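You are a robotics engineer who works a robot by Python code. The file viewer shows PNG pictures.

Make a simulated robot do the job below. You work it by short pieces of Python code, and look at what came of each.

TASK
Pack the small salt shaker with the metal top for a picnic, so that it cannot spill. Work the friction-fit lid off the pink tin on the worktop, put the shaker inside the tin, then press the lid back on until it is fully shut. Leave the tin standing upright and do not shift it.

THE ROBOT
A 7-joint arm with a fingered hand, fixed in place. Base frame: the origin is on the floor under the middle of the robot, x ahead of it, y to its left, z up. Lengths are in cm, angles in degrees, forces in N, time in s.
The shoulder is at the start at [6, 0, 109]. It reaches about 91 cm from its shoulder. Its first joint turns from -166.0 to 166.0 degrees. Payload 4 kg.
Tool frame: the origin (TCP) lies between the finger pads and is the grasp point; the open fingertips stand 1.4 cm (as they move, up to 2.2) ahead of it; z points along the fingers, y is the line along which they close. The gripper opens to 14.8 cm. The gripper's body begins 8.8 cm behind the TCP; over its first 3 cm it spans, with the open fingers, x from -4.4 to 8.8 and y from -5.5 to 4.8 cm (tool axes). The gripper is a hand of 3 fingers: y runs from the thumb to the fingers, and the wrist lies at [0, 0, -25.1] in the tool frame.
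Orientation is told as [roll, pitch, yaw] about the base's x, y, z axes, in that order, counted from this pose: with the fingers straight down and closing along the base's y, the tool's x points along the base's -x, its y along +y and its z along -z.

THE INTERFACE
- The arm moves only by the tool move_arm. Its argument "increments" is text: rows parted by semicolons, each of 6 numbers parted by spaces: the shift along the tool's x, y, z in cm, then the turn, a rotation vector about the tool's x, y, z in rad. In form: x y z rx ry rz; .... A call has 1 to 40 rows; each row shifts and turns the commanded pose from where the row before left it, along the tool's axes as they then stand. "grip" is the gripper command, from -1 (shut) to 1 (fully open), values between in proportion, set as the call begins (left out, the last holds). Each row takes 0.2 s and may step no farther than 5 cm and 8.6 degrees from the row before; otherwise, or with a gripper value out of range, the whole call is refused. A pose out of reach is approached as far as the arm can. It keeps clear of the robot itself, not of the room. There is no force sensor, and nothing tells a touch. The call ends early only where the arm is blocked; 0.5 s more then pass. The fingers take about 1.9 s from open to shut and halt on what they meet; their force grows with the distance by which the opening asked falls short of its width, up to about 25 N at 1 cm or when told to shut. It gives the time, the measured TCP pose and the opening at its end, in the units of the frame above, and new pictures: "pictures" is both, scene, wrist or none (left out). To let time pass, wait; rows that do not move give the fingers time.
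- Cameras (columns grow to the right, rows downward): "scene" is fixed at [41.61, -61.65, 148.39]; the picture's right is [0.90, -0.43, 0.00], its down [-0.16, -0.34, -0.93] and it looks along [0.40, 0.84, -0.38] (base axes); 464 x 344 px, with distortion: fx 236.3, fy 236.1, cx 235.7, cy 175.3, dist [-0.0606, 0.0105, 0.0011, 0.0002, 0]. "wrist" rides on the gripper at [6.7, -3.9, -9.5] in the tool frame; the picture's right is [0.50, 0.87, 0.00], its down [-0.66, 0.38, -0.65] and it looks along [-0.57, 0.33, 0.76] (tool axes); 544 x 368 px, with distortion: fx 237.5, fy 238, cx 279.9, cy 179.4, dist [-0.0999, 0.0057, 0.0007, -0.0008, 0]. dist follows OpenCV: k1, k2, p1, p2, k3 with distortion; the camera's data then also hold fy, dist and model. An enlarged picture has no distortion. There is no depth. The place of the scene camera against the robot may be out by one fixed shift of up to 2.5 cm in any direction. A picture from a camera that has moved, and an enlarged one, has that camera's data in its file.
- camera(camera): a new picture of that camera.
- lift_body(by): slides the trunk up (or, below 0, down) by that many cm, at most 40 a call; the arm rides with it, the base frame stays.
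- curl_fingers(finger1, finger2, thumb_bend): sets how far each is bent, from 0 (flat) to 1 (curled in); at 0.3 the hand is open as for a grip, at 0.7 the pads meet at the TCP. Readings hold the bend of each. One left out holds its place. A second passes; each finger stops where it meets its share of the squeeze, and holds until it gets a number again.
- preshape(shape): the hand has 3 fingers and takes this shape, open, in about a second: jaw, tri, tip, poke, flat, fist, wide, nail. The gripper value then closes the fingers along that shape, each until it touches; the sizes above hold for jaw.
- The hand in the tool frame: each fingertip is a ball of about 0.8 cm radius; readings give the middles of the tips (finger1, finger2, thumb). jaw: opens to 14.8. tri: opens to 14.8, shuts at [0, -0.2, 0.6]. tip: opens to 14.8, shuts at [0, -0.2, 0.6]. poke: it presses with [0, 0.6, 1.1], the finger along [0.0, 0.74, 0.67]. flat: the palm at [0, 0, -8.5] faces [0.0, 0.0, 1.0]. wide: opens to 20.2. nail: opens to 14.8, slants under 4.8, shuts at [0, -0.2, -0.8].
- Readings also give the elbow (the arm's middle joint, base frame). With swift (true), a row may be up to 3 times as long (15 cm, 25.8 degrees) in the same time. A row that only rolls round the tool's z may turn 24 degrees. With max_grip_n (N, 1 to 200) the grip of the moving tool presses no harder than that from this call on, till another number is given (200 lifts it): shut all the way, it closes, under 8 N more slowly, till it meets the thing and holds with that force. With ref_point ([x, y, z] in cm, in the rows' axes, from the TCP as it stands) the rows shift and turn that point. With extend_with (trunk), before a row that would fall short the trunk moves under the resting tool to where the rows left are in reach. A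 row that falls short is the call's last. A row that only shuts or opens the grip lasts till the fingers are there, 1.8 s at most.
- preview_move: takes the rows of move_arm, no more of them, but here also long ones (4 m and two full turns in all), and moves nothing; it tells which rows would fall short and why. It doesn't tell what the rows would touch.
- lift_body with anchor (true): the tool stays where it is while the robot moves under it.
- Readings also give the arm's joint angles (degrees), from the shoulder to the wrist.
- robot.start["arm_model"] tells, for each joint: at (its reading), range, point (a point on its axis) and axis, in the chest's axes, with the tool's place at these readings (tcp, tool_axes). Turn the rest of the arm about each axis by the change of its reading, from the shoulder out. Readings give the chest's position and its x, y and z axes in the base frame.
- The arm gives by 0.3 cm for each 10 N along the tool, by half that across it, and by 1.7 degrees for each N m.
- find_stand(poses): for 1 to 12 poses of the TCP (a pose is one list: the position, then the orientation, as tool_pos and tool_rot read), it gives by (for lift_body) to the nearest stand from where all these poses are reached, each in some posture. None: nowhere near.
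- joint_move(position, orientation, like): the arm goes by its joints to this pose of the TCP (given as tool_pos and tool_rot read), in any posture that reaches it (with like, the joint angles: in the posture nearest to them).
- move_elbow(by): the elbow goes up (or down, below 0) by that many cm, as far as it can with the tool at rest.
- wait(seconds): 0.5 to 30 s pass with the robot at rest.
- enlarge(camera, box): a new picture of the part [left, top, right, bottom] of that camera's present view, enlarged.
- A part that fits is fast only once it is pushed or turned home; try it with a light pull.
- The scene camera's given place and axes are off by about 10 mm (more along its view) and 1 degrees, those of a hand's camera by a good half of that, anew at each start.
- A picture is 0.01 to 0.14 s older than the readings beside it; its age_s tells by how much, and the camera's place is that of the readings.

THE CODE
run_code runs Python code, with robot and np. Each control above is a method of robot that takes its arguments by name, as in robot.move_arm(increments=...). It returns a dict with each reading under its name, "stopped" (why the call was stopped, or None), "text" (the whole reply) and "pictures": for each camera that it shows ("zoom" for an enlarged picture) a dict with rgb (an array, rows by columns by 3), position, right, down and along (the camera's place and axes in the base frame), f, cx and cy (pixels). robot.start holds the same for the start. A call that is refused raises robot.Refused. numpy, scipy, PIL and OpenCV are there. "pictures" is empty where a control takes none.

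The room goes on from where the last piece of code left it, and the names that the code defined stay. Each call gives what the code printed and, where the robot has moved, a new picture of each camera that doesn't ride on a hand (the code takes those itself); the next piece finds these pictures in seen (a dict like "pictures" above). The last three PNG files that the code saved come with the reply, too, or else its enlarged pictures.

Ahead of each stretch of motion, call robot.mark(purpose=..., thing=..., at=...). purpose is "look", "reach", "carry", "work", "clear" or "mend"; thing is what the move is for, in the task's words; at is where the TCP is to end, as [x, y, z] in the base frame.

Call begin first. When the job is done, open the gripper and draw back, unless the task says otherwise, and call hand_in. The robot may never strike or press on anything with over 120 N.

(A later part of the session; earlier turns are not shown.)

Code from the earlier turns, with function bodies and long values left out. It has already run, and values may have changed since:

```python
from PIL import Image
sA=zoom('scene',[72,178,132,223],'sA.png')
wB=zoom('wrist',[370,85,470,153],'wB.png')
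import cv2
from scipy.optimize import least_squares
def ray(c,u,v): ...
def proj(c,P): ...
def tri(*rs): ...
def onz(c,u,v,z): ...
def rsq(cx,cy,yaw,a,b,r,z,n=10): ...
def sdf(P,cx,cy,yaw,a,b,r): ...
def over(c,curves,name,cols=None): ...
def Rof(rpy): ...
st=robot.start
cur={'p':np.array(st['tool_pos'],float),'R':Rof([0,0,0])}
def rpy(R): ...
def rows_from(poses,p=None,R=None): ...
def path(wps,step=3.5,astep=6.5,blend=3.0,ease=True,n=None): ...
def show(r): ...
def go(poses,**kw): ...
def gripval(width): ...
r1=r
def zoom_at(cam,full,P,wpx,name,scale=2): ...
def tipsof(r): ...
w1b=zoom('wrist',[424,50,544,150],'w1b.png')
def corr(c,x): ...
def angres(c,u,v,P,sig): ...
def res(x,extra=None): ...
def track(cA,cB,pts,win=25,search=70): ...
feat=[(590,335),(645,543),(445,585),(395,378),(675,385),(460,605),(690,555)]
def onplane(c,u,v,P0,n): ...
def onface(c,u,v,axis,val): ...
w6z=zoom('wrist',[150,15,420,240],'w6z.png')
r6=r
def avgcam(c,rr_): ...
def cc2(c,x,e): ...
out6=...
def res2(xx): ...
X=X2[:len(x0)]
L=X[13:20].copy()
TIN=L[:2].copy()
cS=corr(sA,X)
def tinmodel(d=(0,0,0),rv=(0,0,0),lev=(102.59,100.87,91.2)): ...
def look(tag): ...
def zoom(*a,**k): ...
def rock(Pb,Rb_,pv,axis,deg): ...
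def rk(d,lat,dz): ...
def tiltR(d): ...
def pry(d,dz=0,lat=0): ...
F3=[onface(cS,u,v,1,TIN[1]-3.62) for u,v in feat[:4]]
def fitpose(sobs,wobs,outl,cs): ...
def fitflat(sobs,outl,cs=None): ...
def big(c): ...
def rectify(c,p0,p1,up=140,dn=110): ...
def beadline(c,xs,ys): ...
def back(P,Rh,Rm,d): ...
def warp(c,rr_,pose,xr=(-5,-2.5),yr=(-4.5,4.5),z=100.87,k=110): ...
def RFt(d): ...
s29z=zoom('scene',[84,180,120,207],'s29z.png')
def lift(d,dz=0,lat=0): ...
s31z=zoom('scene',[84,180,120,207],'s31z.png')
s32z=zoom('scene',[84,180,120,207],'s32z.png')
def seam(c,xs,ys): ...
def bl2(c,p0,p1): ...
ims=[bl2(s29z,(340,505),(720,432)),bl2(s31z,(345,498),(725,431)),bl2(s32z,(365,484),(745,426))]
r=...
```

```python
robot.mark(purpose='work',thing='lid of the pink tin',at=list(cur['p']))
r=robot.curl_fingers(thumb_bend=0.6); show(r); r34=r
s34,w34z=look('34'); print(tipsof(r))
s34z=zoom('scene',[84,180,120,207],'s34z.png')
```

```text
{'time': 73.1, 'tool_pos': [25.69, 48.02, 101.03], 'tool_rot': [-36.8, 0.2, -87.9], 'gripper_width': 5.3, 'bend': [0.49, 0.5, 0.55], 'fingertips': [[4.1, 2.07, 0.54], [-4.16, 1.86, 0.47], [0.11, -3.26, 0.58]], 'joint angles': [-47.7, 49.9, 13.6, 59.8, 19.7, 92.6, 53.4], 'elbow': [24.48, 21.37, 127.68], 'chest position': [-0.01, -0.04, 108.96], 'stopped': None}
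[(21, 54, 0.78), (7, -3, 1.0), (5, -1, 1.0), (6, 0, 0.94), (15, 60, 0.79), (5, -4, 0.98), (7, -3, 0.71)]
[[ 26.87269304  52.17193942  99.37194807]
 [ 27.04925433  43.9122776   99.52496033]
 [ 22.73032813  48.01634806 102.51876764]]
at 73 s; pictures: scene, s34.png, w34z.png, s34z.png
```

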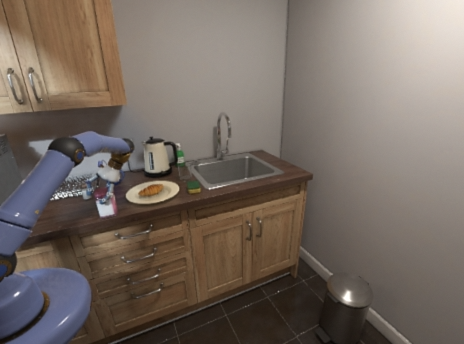

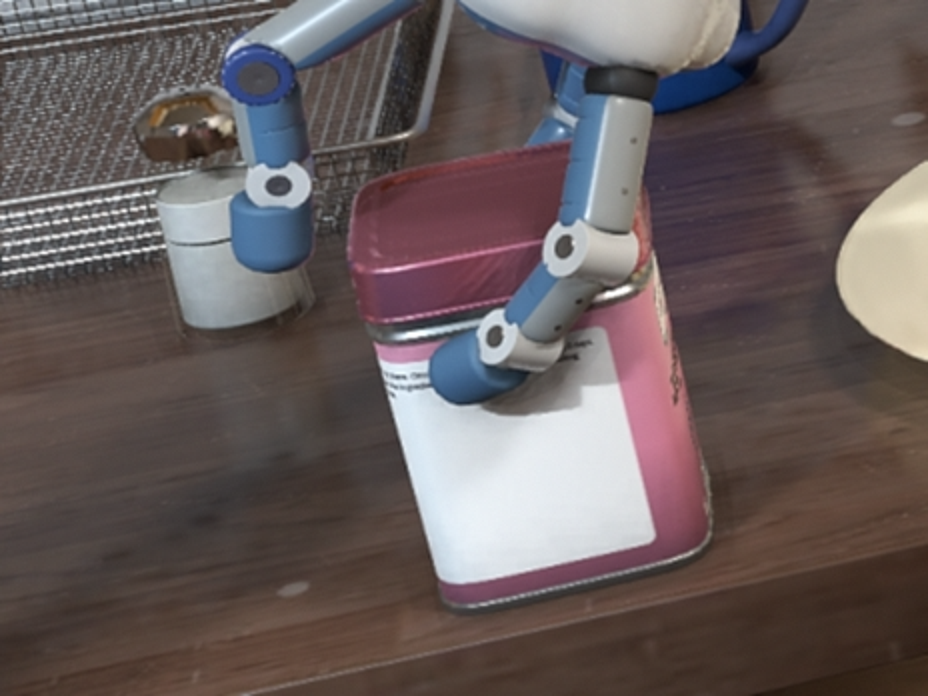

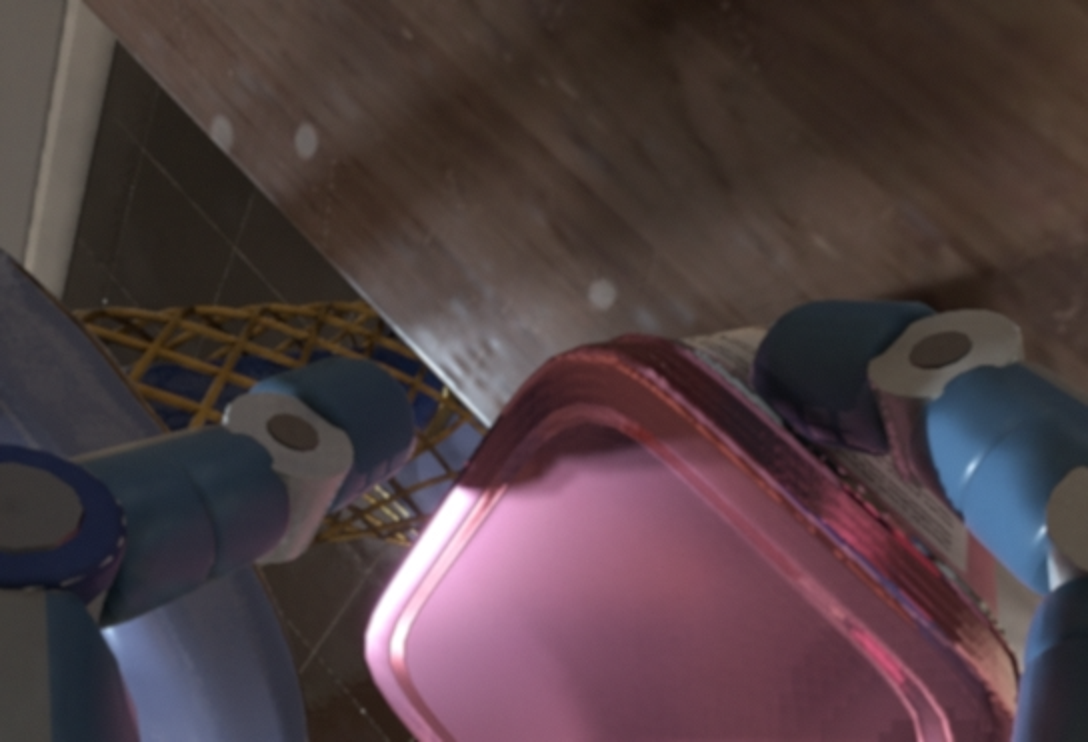

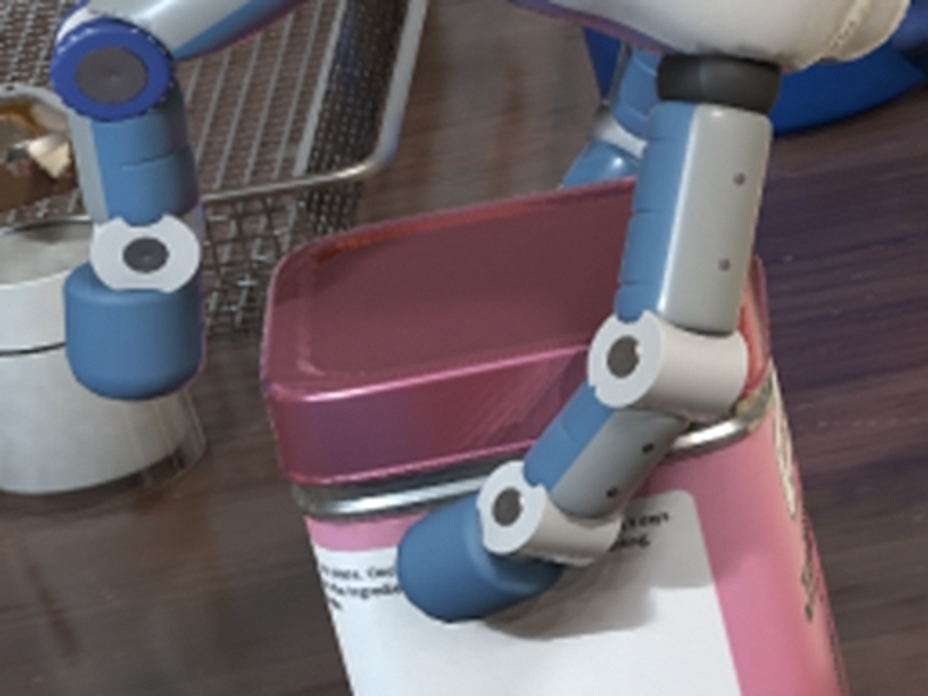

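```python
A=big(s29z);B=big(s34z)
o=np.vstack([A[200:560,240:560],B[200:560,240:560]]); o2=np.vstack([A[160:520,560:840],B[160:520,560:840]])
Image.fromarray(np.hstack([o,o2])).resize((1200,1440),Image.BICUBIC).save('o1.png')
def prof(I,x,y0,y1,w=8,sl=-0.17):
    ys=np.arange(y0,y1); return np.mean([cv2.remap(I,np.full((len(ys),1),x+d,'f4'),(ys+sl*d).astype('f4')[:,None],cv2.INTER_LINEAR)[:,0] for d in range(-w,w+1)],0)
for x in (340,380,420,450):
    res_=[]
    for I in (A,B):
        p=prof(I,x,150,600); R_,g=p[:,0],p[:,1]; c=int(-0.17*(x-340))
        back=150+np.argmin(np.diff(g)[60+c:110+c])+60+c
        top=150+225+c+np.argmax(R_[225+c:265+c]); bot=150+315+c+np.argmax((R_-g)[315+c:345+c]); bd=150+345+c+np.argmax(g[345+c:365+c])
        res_.append((int(back),int(top),int(bot),int(bd)))
    print(x,res_)
```

```text
340 [(240, 398, 481, 509), (247, 394, 477, 509)]
380 [(231, 392, 476, 502), (227, 387, 471, 502)]
420 [(222, 384, 469, 495), (218, 379, 464, 496)]
450 [(227, 379, 464, 484), (212, 373, 458, 490)]
at 73 s; pictures: o1.png
```

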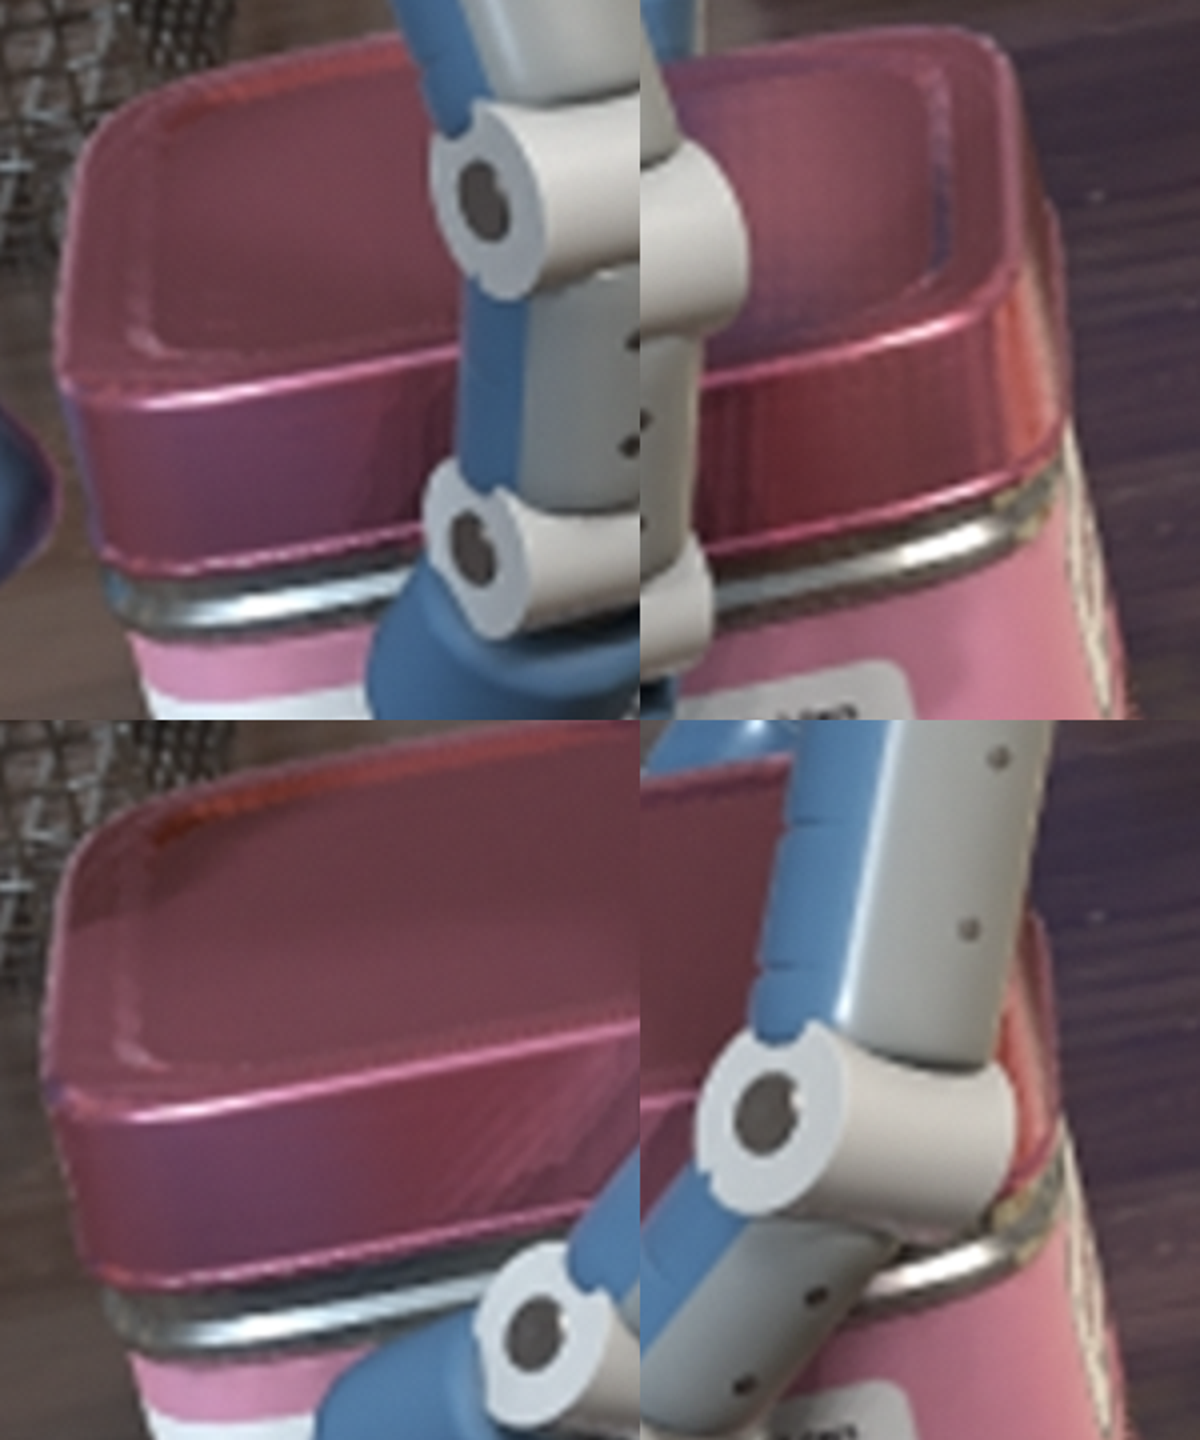

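```python
TC=np.array([28.54,48.32]); TY=0.8
Rg=Rof([0,0,TY-45]); dg=-Rg[:,1]
GE=np.r_[TC,102.38]+0.45*dg
p0=cur['p'].copy(); Rstart=cur['R']
def mid(k,t,yaw): return (p0+(GE-p0)*k,Rof([-t,0,yaw]))
poses=[(p0+[0,0,0.1],Rstart),(p0+[0,0,0.15],Rstart),mid(0.1,33,-88),mid(0.25,26.5,-87.5),mid(0.45,19.5,-85.5),mid(0.65,13,-82),mid(0.8,8,-76.5),mid(0.92,4,-70),mid(1,1.5,-62.5),mid(1,0,-55),mid(1,0,-48.5),(GE,Rg)]
def fingerpts(P,Rh,Rr):
    out=[]
    for a in (30,150,270):
        e=np.array([np.cos(np.radians(a)),np.sin(np.radians(a)),0])
        for rr,z in ((Rr,0.6),(Rr+0.2,-1.2),(Rr+0.4,-3)): out.append(P+Rh@(e*rr+[0,0,z]))
    return np.array(out)
for P,Rh in poses:
    F=fingerpts(P,Rh,7.0); d=sdf(F,*TC,TY,3.8,3.8,1.4); d=np.hypot(np.maximum(d,0),np.maximum(F[:,2]-102.75,0)); print(round(d.min()-1.0,2),end=' ')
robot.mark(purpose='reach',thing='lid of the pink tin',at=list(GE))
r=go(poses,grip=gripval(12.4)); r35=r
s35,w35z=look('35')
c35=corr(avgcam(w35z,r35),X)
over(c35,tinmodel((*(TC-TIN),0.1),(0,0,TY-L[2])),'o1.png')
```

```text
1.04 1.04 1.04 1.06 1.16 1.13 0.98 1.02 1.18 1.31 1.5 1.64 {'time': 76.0, 'tool_pos': [28.2, 48.0, 102.42], 'tool_rot': [0.2, 0.1, -44.3], 'gripper_width': 12.57, 'bend': [0.36, 0.37, 0.35], 'fingertips': [[6.1, 3.51, 0.55], [-6.11, 3.5, 0.67], [0.03, -6.95, 0.66]], 'joint angles': [-56.8, 33.3, 13.0, 77.6, -7.6, 69.8, 24.6], 'elbow': [17.21, 18.47, 135.08], 'chest position': [0.0, -0.04, 108.96], 'stopped': None}
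cmd [ 28.23  48.   102.38] [  0.    0.  -44.2] err [-0.03  0.    0.04]
[(4, -2, 0.99), (4, -3, 1.0), (2, 0, 1.0), (21, 69, 0.65), (3, -6, 0.99), (5, -4, 0.92), (0, -3, 0.82)]
at 76 s; pictures: scene, s35.png, w35z.png, o1.png
```

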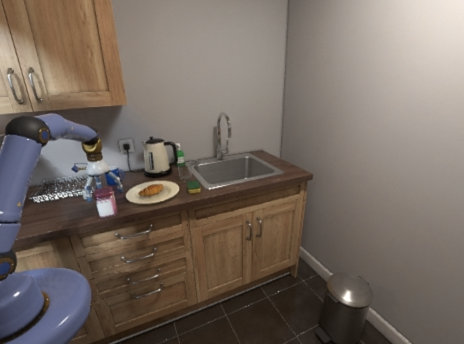

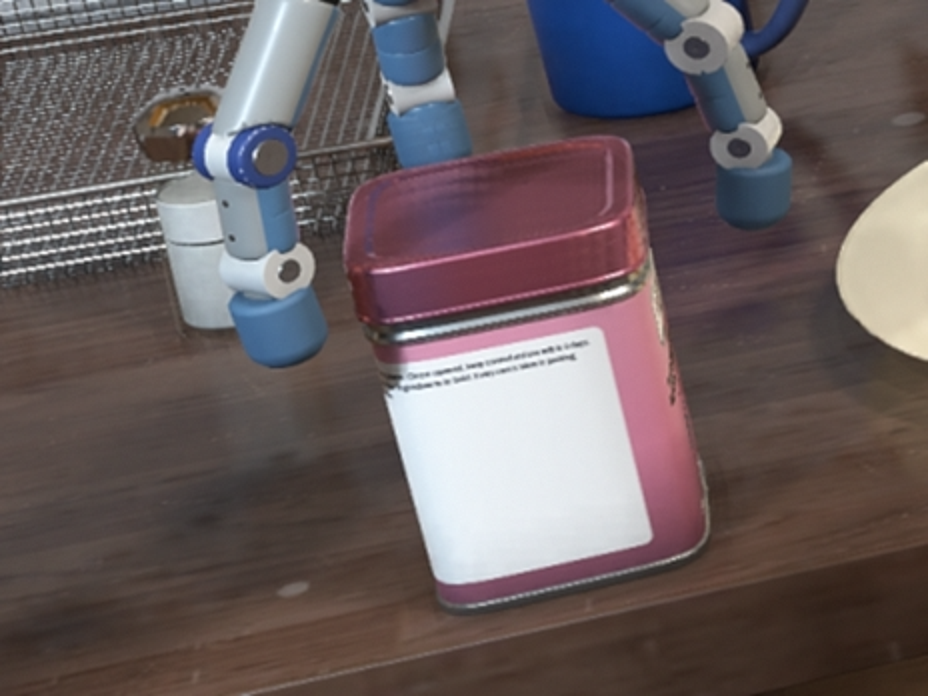

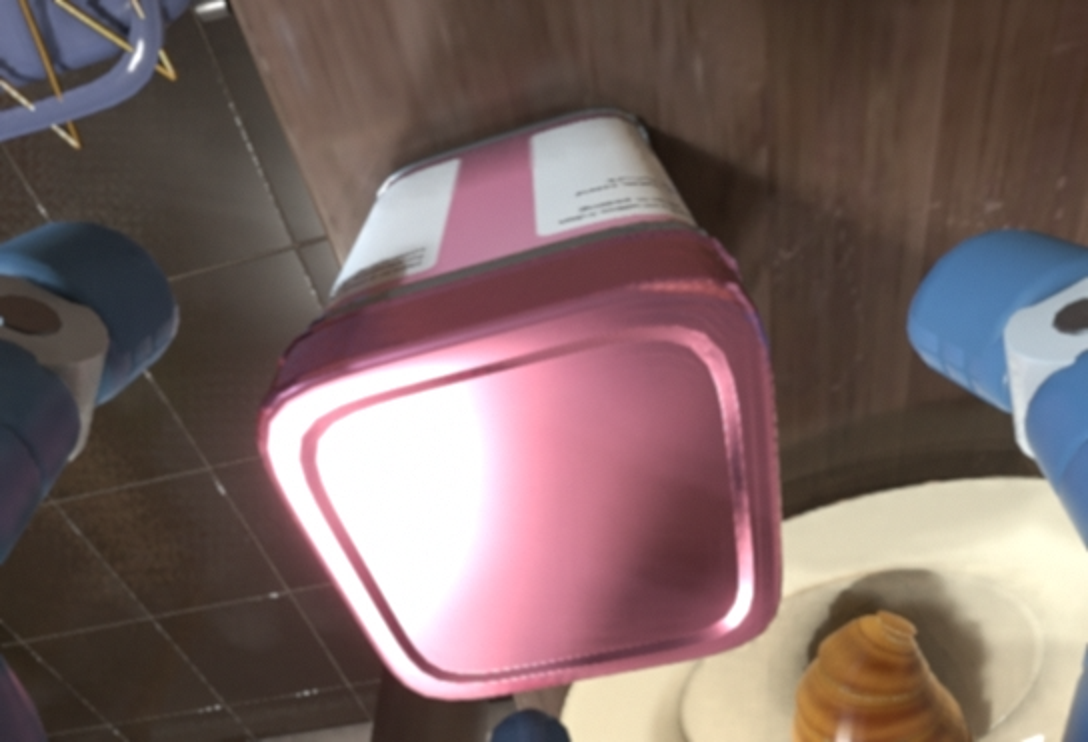

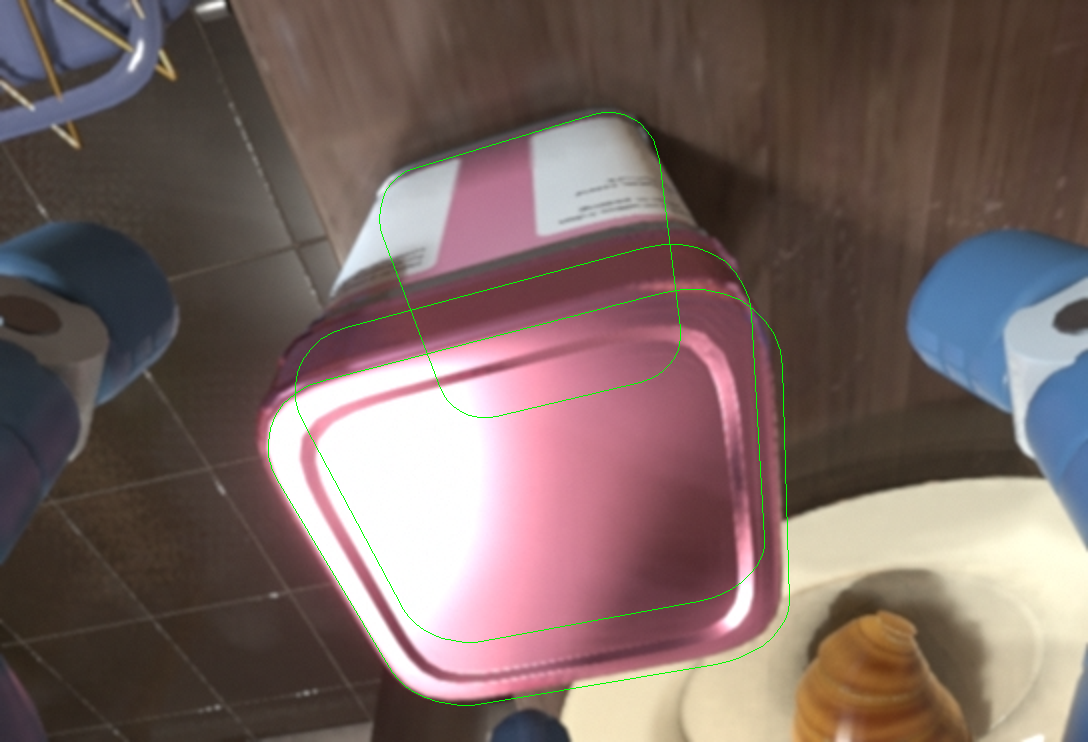

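```python
TC=np.array([28.38,48.25])
GE=np.r_[TC,102.35]+0.45*dg
robot.mark(purpose='reach',thing='lid of the pink tin',at=list(GE))
r=go([(GE+[0,0,z],Rg) for z in (0,0,0,0,0,0.03,0.06,0.09,0.12,0.15,0.18,0.2)],grip=-1,max_grip_n=14); r36=r
s36,w36z=look('36')
robot.mark(purpose='work',thing='lid of the pink tin',at=list(GE+[0,0,1.0]))
r=go([(GE+[0,0,z],Rg) for z in (0.4,0.65,0.85,1.0)]); r37=r
s37,w37z=look('37')
```

```text
{'time': 78.6, 'tool_pos': [28.19, 48.01, 102.59], 'tool_rot': [0.2, 0.0, -44.4], 'gripper_width': 8.34, 'bend': [0.47, 0.52, 0.46], 'fingertips': [[4.21, 2.57, 0.59], [-3.62, 2.03, 0.54], [0.02, -5.32, 0.56]], 'joint angles': [-56.8, 32.9, 13.0, 77.8, -7.6, 69.9, 24.8], 'elbow': [17.19, 18.24, 135.27], 'chest position': [0.0, -0.03, 108.96], 'stopped': None}
cmd [ 28.07  47.93 102.55] [  0.    0.  -44.2] err [0.12 0.08 0.04]
[(-37, 9, 0.99), (-36, 10, 1.0), (-30, 2, 1.0), (-32, 2, 0.92), (-39, 0, 0.98), (9, -13, 0.9), (-48, -63, 0.78)]
{'time': 79.6, 'tool_pos': [28.17, 47.87, 103.44], 'tool_rot': [0.2, 0.0, -44.4], 'gripper_width': 8.36, 'bend': [0.47, 0.52, 0.45], 'fingertips': [[4.42, 2.53, 0.57], [-3.6, 2.14, 0.43], [0.05, -5.43, 0.63]], 'joint angles': [-56.7, 32.5, 13.1, 77.1, -7.4, 71.1, 24.7], 'elbow': [16.82, 17.86, 135.86], 'chest position': [0.0, -0.04, 108.96], 'stopped': None}
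cmd [ 28.07  47.93 103.35] [  0.    0.  -44.2] err [ 0.1  -0.06  0.09]
[(-39, 10, 0.99), (-38, 11, 1.0), (-32, 2, 1.0), (-34, 2, 0.91), (-47, -24, 0.96), (2, -37, 0.88), (-31, 9, 0.84)]
at 80 s; pictures: scene, w36z.png, s37.png, w37z.png
```

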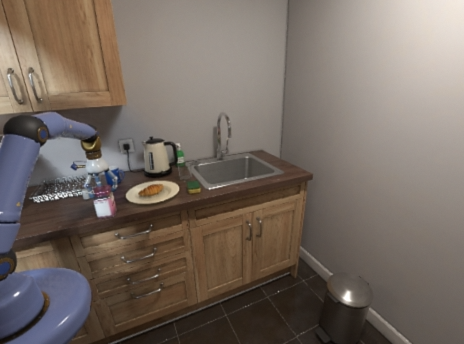

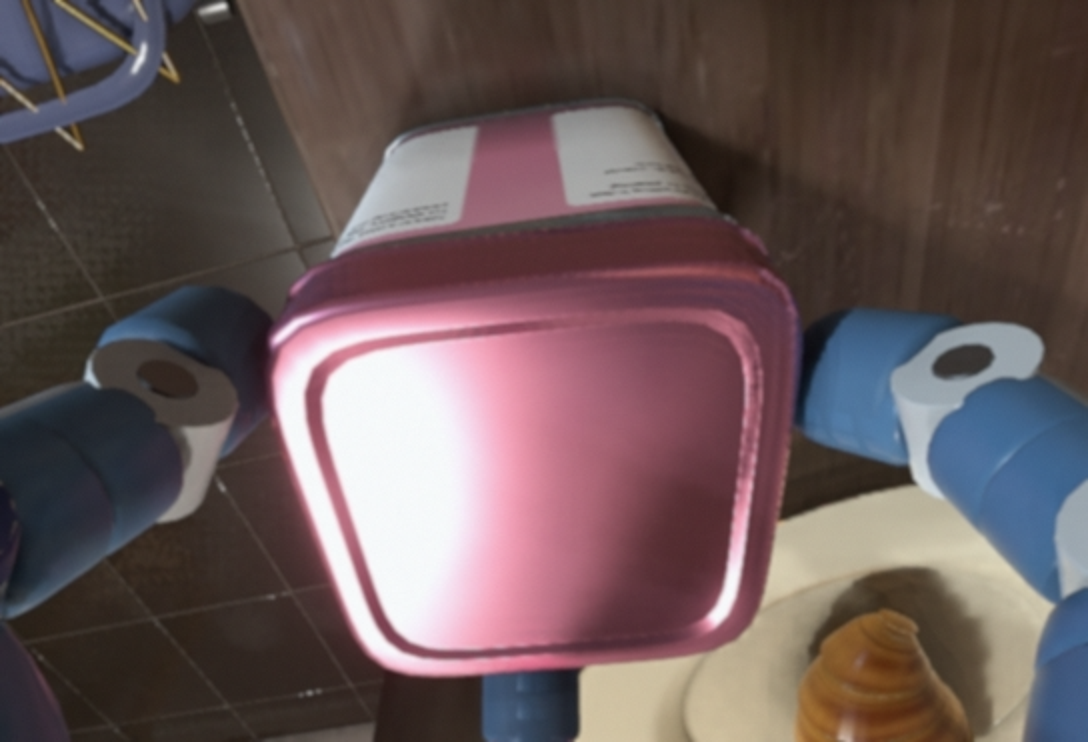

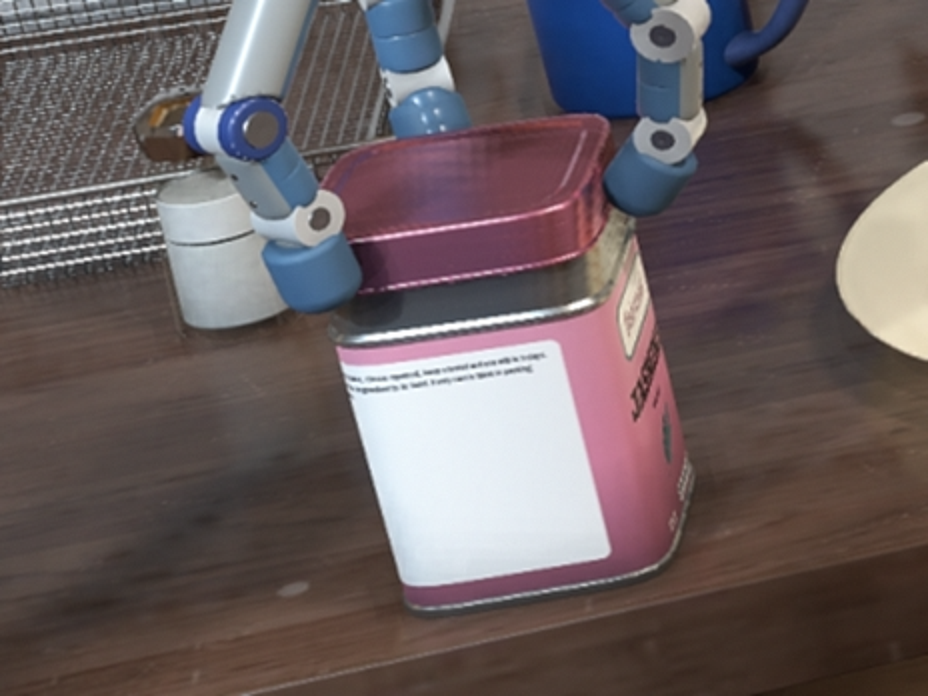

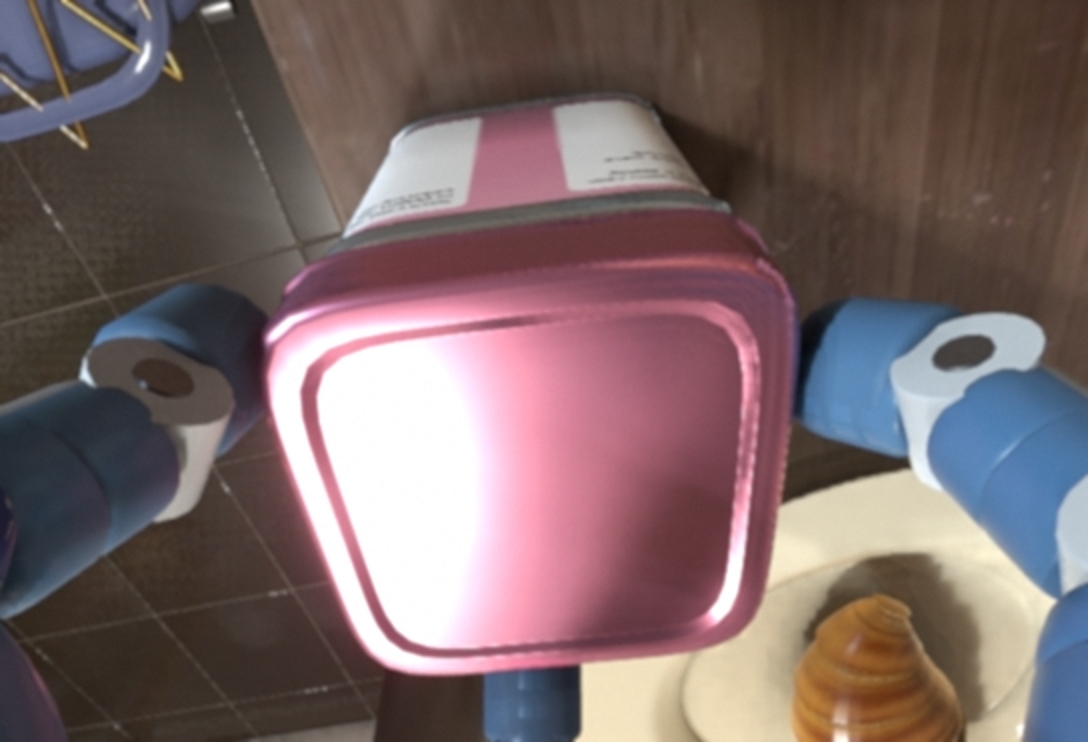

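```python
c37=corr(avgcam(w37z,r37),X)
ol37=[(266,360),(275,420),(300,490),(340,585),(368,645),(400,669),(450,675),(550,668),(650,658),(720,646),(755,618),(772,560),(787,450),(796,340)]
def fitlid(c,ol,z0,x0):
    def rs(p): return sdf(np.array([onz(c,u,v,p[3]) for u,v in ol]),*p[:3],*L[3:6])
    f=least_squares(rs,[*x0,z0]); print(f.x.round(2),abs(f.fun).max().round(2)); return f.x
print('reference (seated lid):'); fitlid(corr(avgcam(w6z,r6),X),out6,102.6,[28,49,0])
l37=fitlid(c37,ol37,103.5,[27.6,48.3,-14])
tr=track(sA,s37,feat[:2],win=18)
so=[(P,np.array(uv)+t[:2]) for P,uv,t in zip(F3,feat,tr)]
q=fitflat(so,[(c37,91.27,[(395,135),(420,120),(520,103),(600,93),(640,97),(658,110)],0.12,0.1)]); print(TIN+q[:2],L[2]+q[2])
cwB=corr(avgcam(wB,st),X);cw1=corr(avgcam(w1b,r1),X)
print('top',tri(ray(cS,190,97),ray(cwB,648,515),ray(cw1,822,562)))
def circ(x,y,r,z): t=np.linspace(0,2*np.pi,50); return np.c_[x+r*np.cos(t),y+r*np.sin(t),np.full(50,z)]
salt=[(cwB,[(489,455),(497,430),(530,398),(580,375),(615,375),(635,390)]),(cw1,[(506,520),(520,475),(570,425),(640,380),(700,370),(728,395)]),(cS,[(158,196),(180,205),(215,200),(262,178),(245,167)])]
def fitcirc(obs,x0):
    def rs(p): return np.concatenate([np.linalg.norm(np.array([onz(c,u,v,p[3]) for u,v in ps])[:,:2]-p[:2],axis=1)-p[2] for c,ps in obs])
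    f=least_squares(rs,x0,loss='soft_l1',f_scale=0.1); print(f.x.round(2),abs(f.fun).max().round(2)); return f.x
sa=fitcirc(salt,[17.7,70,1.7,96])
capb=[(cwB,[(521,505),(530,470),(560,435),(600,412),(645,405)]),(cw1,[(580,560),(590,515),(640,465),(710,420),(780,404),(820,412)]),(cS,[(143,152),(165,161),(200,157),(235,146),(250,132)])]
cb=fitcirc(capb,[17.7,70,1.8,98])
cs_=[circ(*sa),circ(*cb),circ(*cb[:3],cb[3]+0.9),circ(*cb[:2],1,cb[3]+1.6),circ(*cb[:2],2.25,91.2)]
over(cS,cs_,'o1.png');over(cw1,cs_,'o2.png');over(cwB,cs_,'o3.png')
```

```text
reference (seated lid):
[ 28.17  49.43  -1.97 102.68] 0.12
[ 27.98  48.19  -6.83 103.44] 0.05
[-0.53  0.08 -7.6 ] [-0.1 -0.   0.1  0.   0.6 -0.5 -0.1 -0.1 -0.1  0.5]
[27.7787318  48.29927242] -7.927384135052477
top (array([17.49, 70.72, 99.29]), [0.12, 0.12, 0.22])
[17.49 70.35  1.54 96.01] 0.2
[17.49 70.29  1.6  97.72] 0.08
at 80 s; pictures: o1.png, o2.png, o3.png
```

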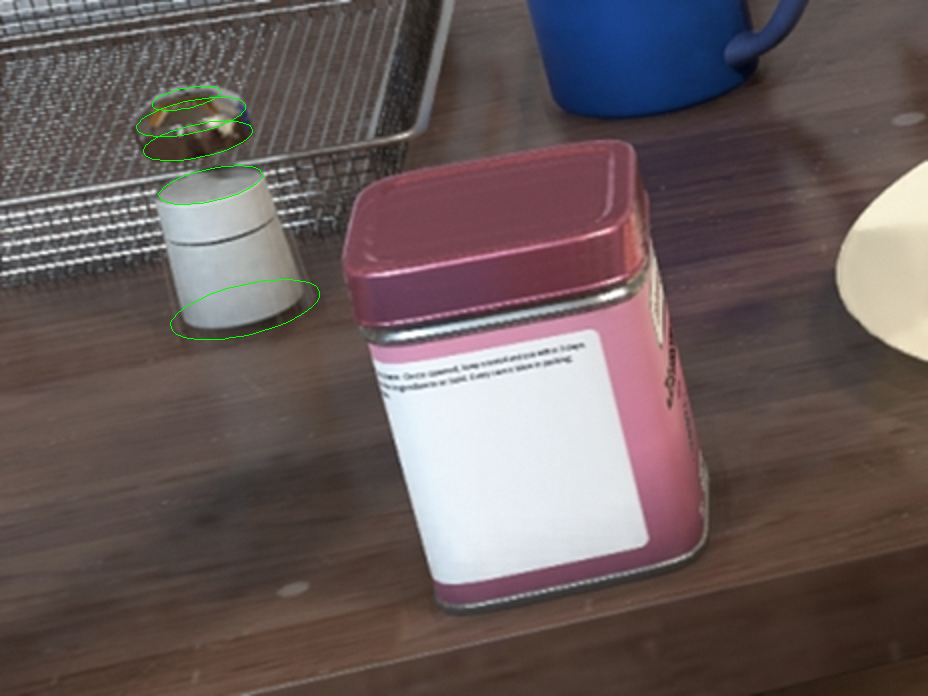

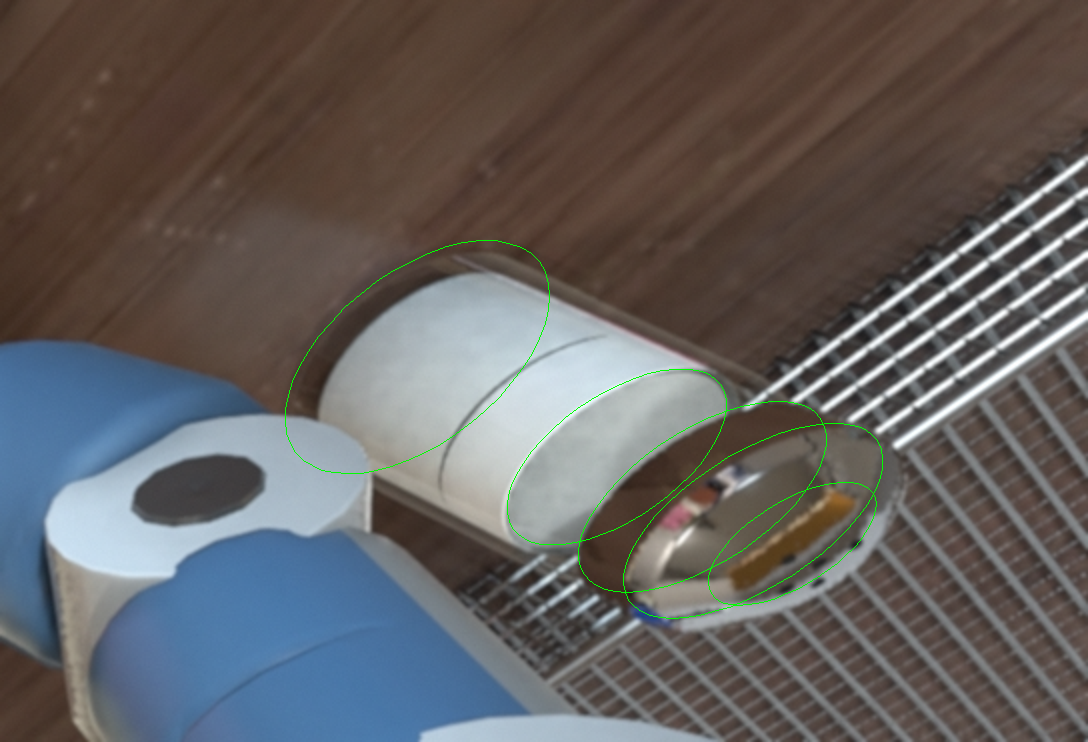

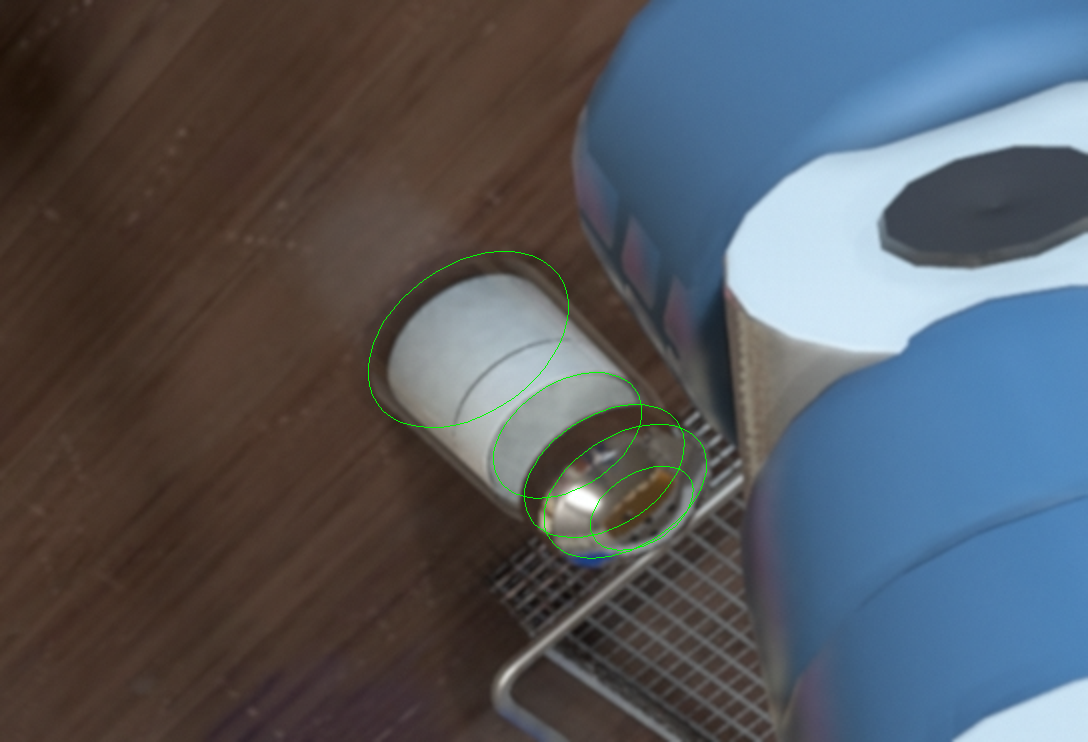

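```python
PL=np.array([13.6,52.0,92.82]); p0=cur['p'].copy()
robot.mark(purpose='carry',thing='lid of the pink tin',at=list(PL))
poses=[(p0+[0,0,0.5],Rg),(p0+[0,0,1.4],Rg)]
c0=dict(cur); cur['p']=poses[-1][0]
tail=path([(p0+[0,0,4.5],Rg),([16.5,51.2,106.5],Rg),(PL+[0,0,7],Rg),(PL+[0,0,0.6],Rg)],step=3.0,blend=2.5); cur.update(c0)
poses+=tail+[(PL+[0,0,0.2],Rg),(PL,Rg)]
for P,_ in poses: print(P.round(1),end=' ')
print(robot.preview_move(increments=rows_from(poses))['text'])
r=go(poses); r38=r
s38=zoom('scene',[56,175,126,227],'s38.png'); w38z=zoom('wrist',[150,15,420,240],'w38z.png')
s38z=zoom('scene',[86,180,126,220],'s38z.png')
```

```text
[ 28.1  47.9 103.8] [ 28.1  47.9 104.8] [ 28.1  47.9 105.9] [ 27.2  48.2 107.3] [ 24.9  48.8 107.5] [ 22.2  49.6 107.2] [ 19.6  50.3 106.9] [ 17.2  51.  106.2] [ 15.6  51.5 104.4] [ 14.5  51.8 101.8] [13.8 52.  99.2] [13.6 52.  96.5] [13.6 52.  94.3] [13.6 52.  93.4] [13.6 52.  93. ] [13.6 52.  92.8] every row is in reach
fingertips at the last pose, as now bent (base frame): [[12.2, 56.9, 92.3], [17.7, 51.0, 92.4], [9.9, 48.2, 92.3]]
{'time': 83.1, 'tool_pos': [13.6, 51.9, 92.94], 'tool_rot': [0.0, 0.3, -44.0], 'gripper_width': 8.41, 'bend': [0.47, 0.52, 0.45], 'fingertips': [[4.41, 2.4, 0.56], [-3.7, 2.01, 0.52], [0.05, -5.43, 0.63]], 'joint angles': [-71.6, 39.0, 14.6, 86.1, -10.8, 56.1, 43.2], 'elbow': [12.53, 22.94, 132.95], 'chest position': [-0.01, -0.03, 108.96], 'stopped': None}
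cmd [13.6  52.   92.82] [  0.    0.  -44.2] err [ 0.   -0.1   0.12]
at 83 s; pictures: scene, s38.png, w38z.png, s38z.png
```

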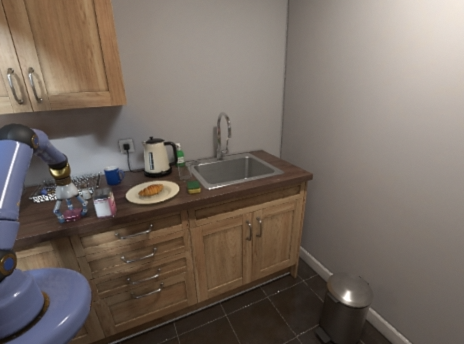

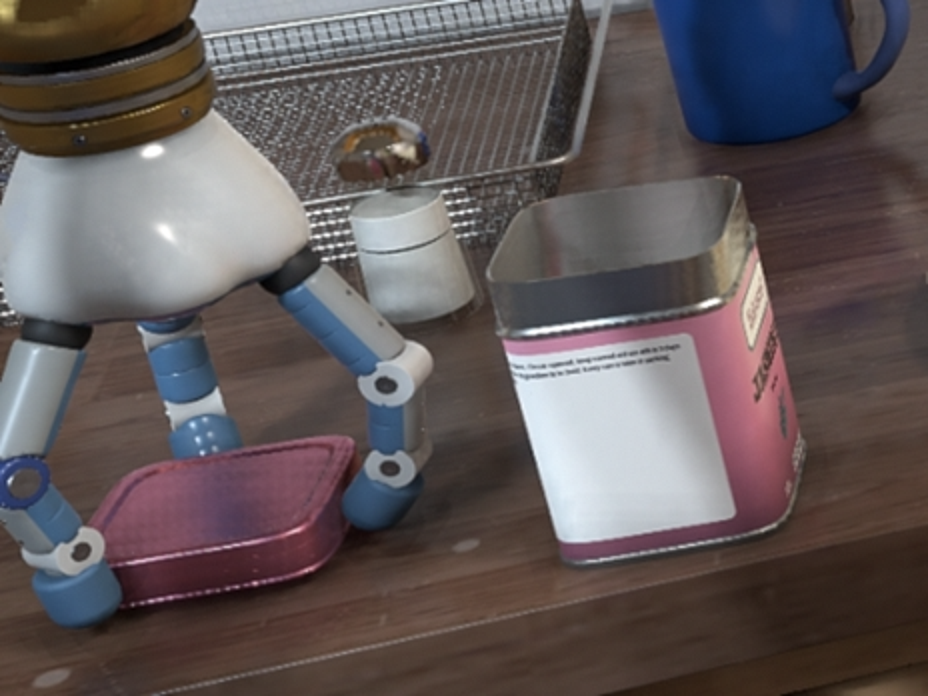

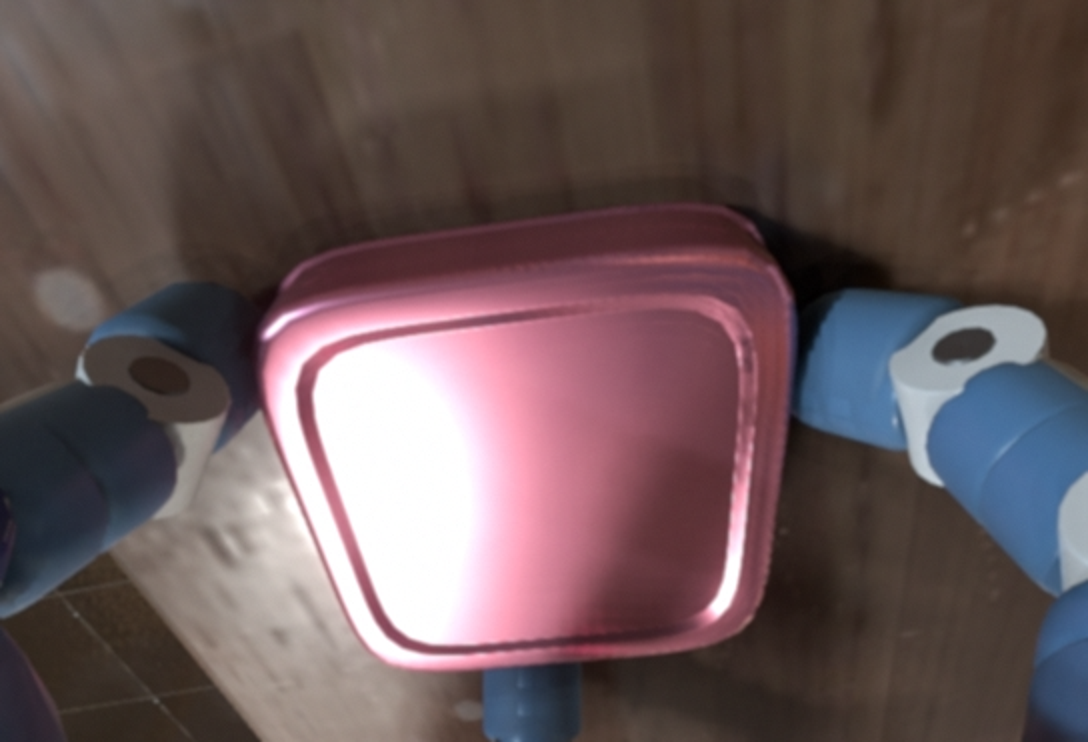

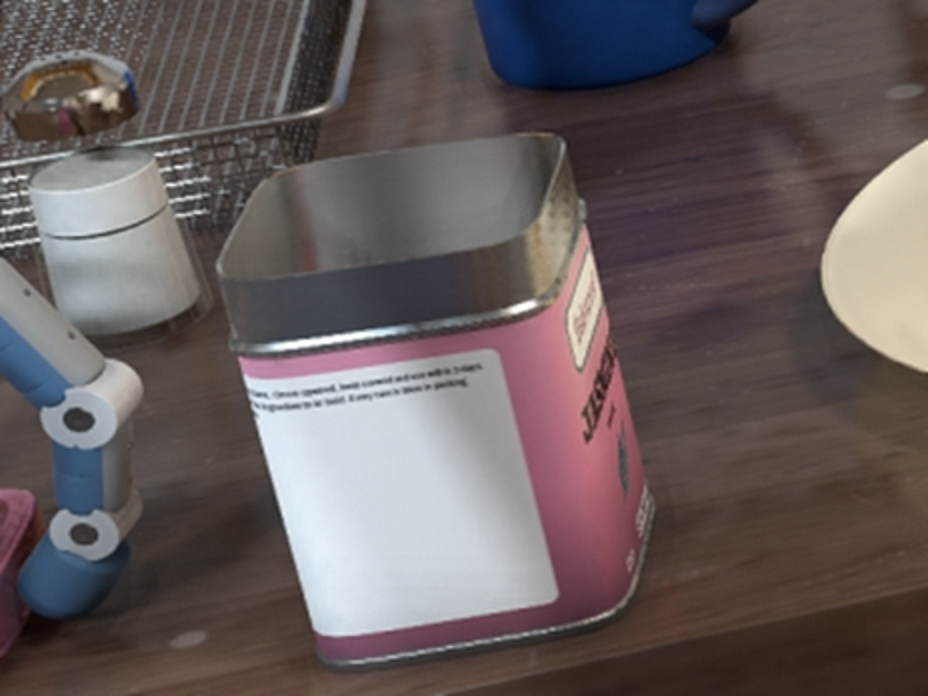

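```python
CAP=np.array([17.5,70.38,98.35])
def Rlean(t,yaw): return Rof([t,0,yaw])
Rs=Rlean(15,-9.3); PS=CAP-Rs@np.array([0,1.38,0.6]); print(PS)
PRE=PS+np.array([-0.3,-2.2,2.6])
p0=cur['p'].copy()
c0=dict(cur); cur['p']=p0+[0,0,0.3]
tail=path([(p0+[0,0,5.5],Rg),(p0+[1.2,6,8.3],Rlean(6,-30)),(PRE,Rs)],step=3.0,blend=2.5); cur.update(c0)
poses=[(p0,Rg),(p0,Rg),(p0+[0,0,0.3],Rg)]+tail
for P,_ in poses: print(P.round(1),end=' ')
print(robot.preview_move(increments=rows_from(poses+[(PS,Rs)]))['text'])
for t in (10,12,13): 
    R_=Rlean(t,-9.3); print(t,robot.preview_move(increments=rows_from(poses+[(CAP-R_@np.array([0,1.38,0.6]),R_)]))['text'][:150])
```

```text
[17.25949003 68.91129316 98.57238521]
[13.6 52.  92.8] [13.6 52.  92.8] [13.6 52.  93.1] [13.6 52.  94.2] [13.6 52.1 96.6] [13.8 53.1 98.6] [14.2 55.2 99.8] [ 14.7  57.4 100.7] [ 15.2  59.7 101.1] [ 15.8  62.  101.1] [ 16.3  64.2 101.2] [ 16.8  66.  101.2] [ 17.   66.7 101.2] every row is in reach
fingertips at the last pose, as now bent (base frame): [[13.4, 72.1, 98.7], [21.2, 70.4, 98.7], [16.5, 63.9, 96.7]]
10 would fall short: row 14 (row 14: the arm is stretched; short by 0.5 cm and 1.0 degrees; the last pose is in reach with the trunk moved by 5.0 cm; wit
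12 every row is in reach
fingertips at the last pose, as now bent (base frame): [[13.4, 72.1, 98.7], [21.2, 70.4, 98.7], [16.5, 63.9, 97.0]]
13 every row is in reach
fingertips at the last pose, as now bent (base frame): [[13.4, 72.1, 98.7], [21.2, 70.4, 98.7], [16.5, 63.9, 96.9]]
at 83 s; pictures: scene
```

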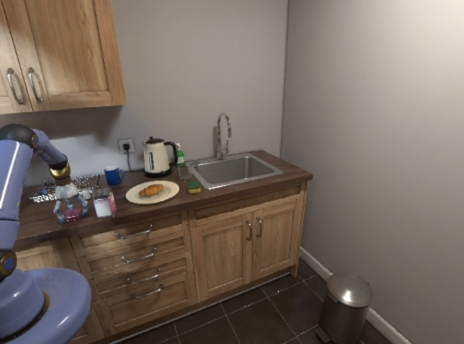

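```python
robot.mark(purpose='reach',thing='salt shaker',at=list(PS))
r=go(poses,grip=gripval(11.4)); r39=r
s39=zoom('scene',[56,165,126,217],'s39.png'); w39z=zoom('wrist',[170,40,400,230],'w39z.png')
c39=corr(avgcam(w39z,r39),X)
cs_=[circ(*sa),circ(*cb),circ(*cb[:3],cb[3]+0.9),circ(*cb[:2],2.15,91.2)]
over(c39,cs_,'o1.png')
```

```text
{'time': 87.3, 'tool_pos': [17.08, 66.88, 101.34], 'tool_rot': [14.9, -0.1, -9.3], 'gripper_width': 11.42, 'bend': [0.39, 0.39, 0.39], 'fingertips': [[5.68, 3.29, 0.57], [-5.61, 3.26, 0.58], [0.08, -6.49, 0.65]], 'joint angles': [-72.3, 53.2, 21.0, 46.8, -18.8, 67.6, 7.3], 'elbow': [13.53, 28.12, 126.55], 'chest position': [-0.01, -0.03, 108.96], 'stopped': None}
cmd [ 16.96  66.71 101.17] [15.   0.  -9.3] err [0.12 0.17 0.17]
at 87 s; pictures: scene, s39.png, w39z.png, o1.png
```

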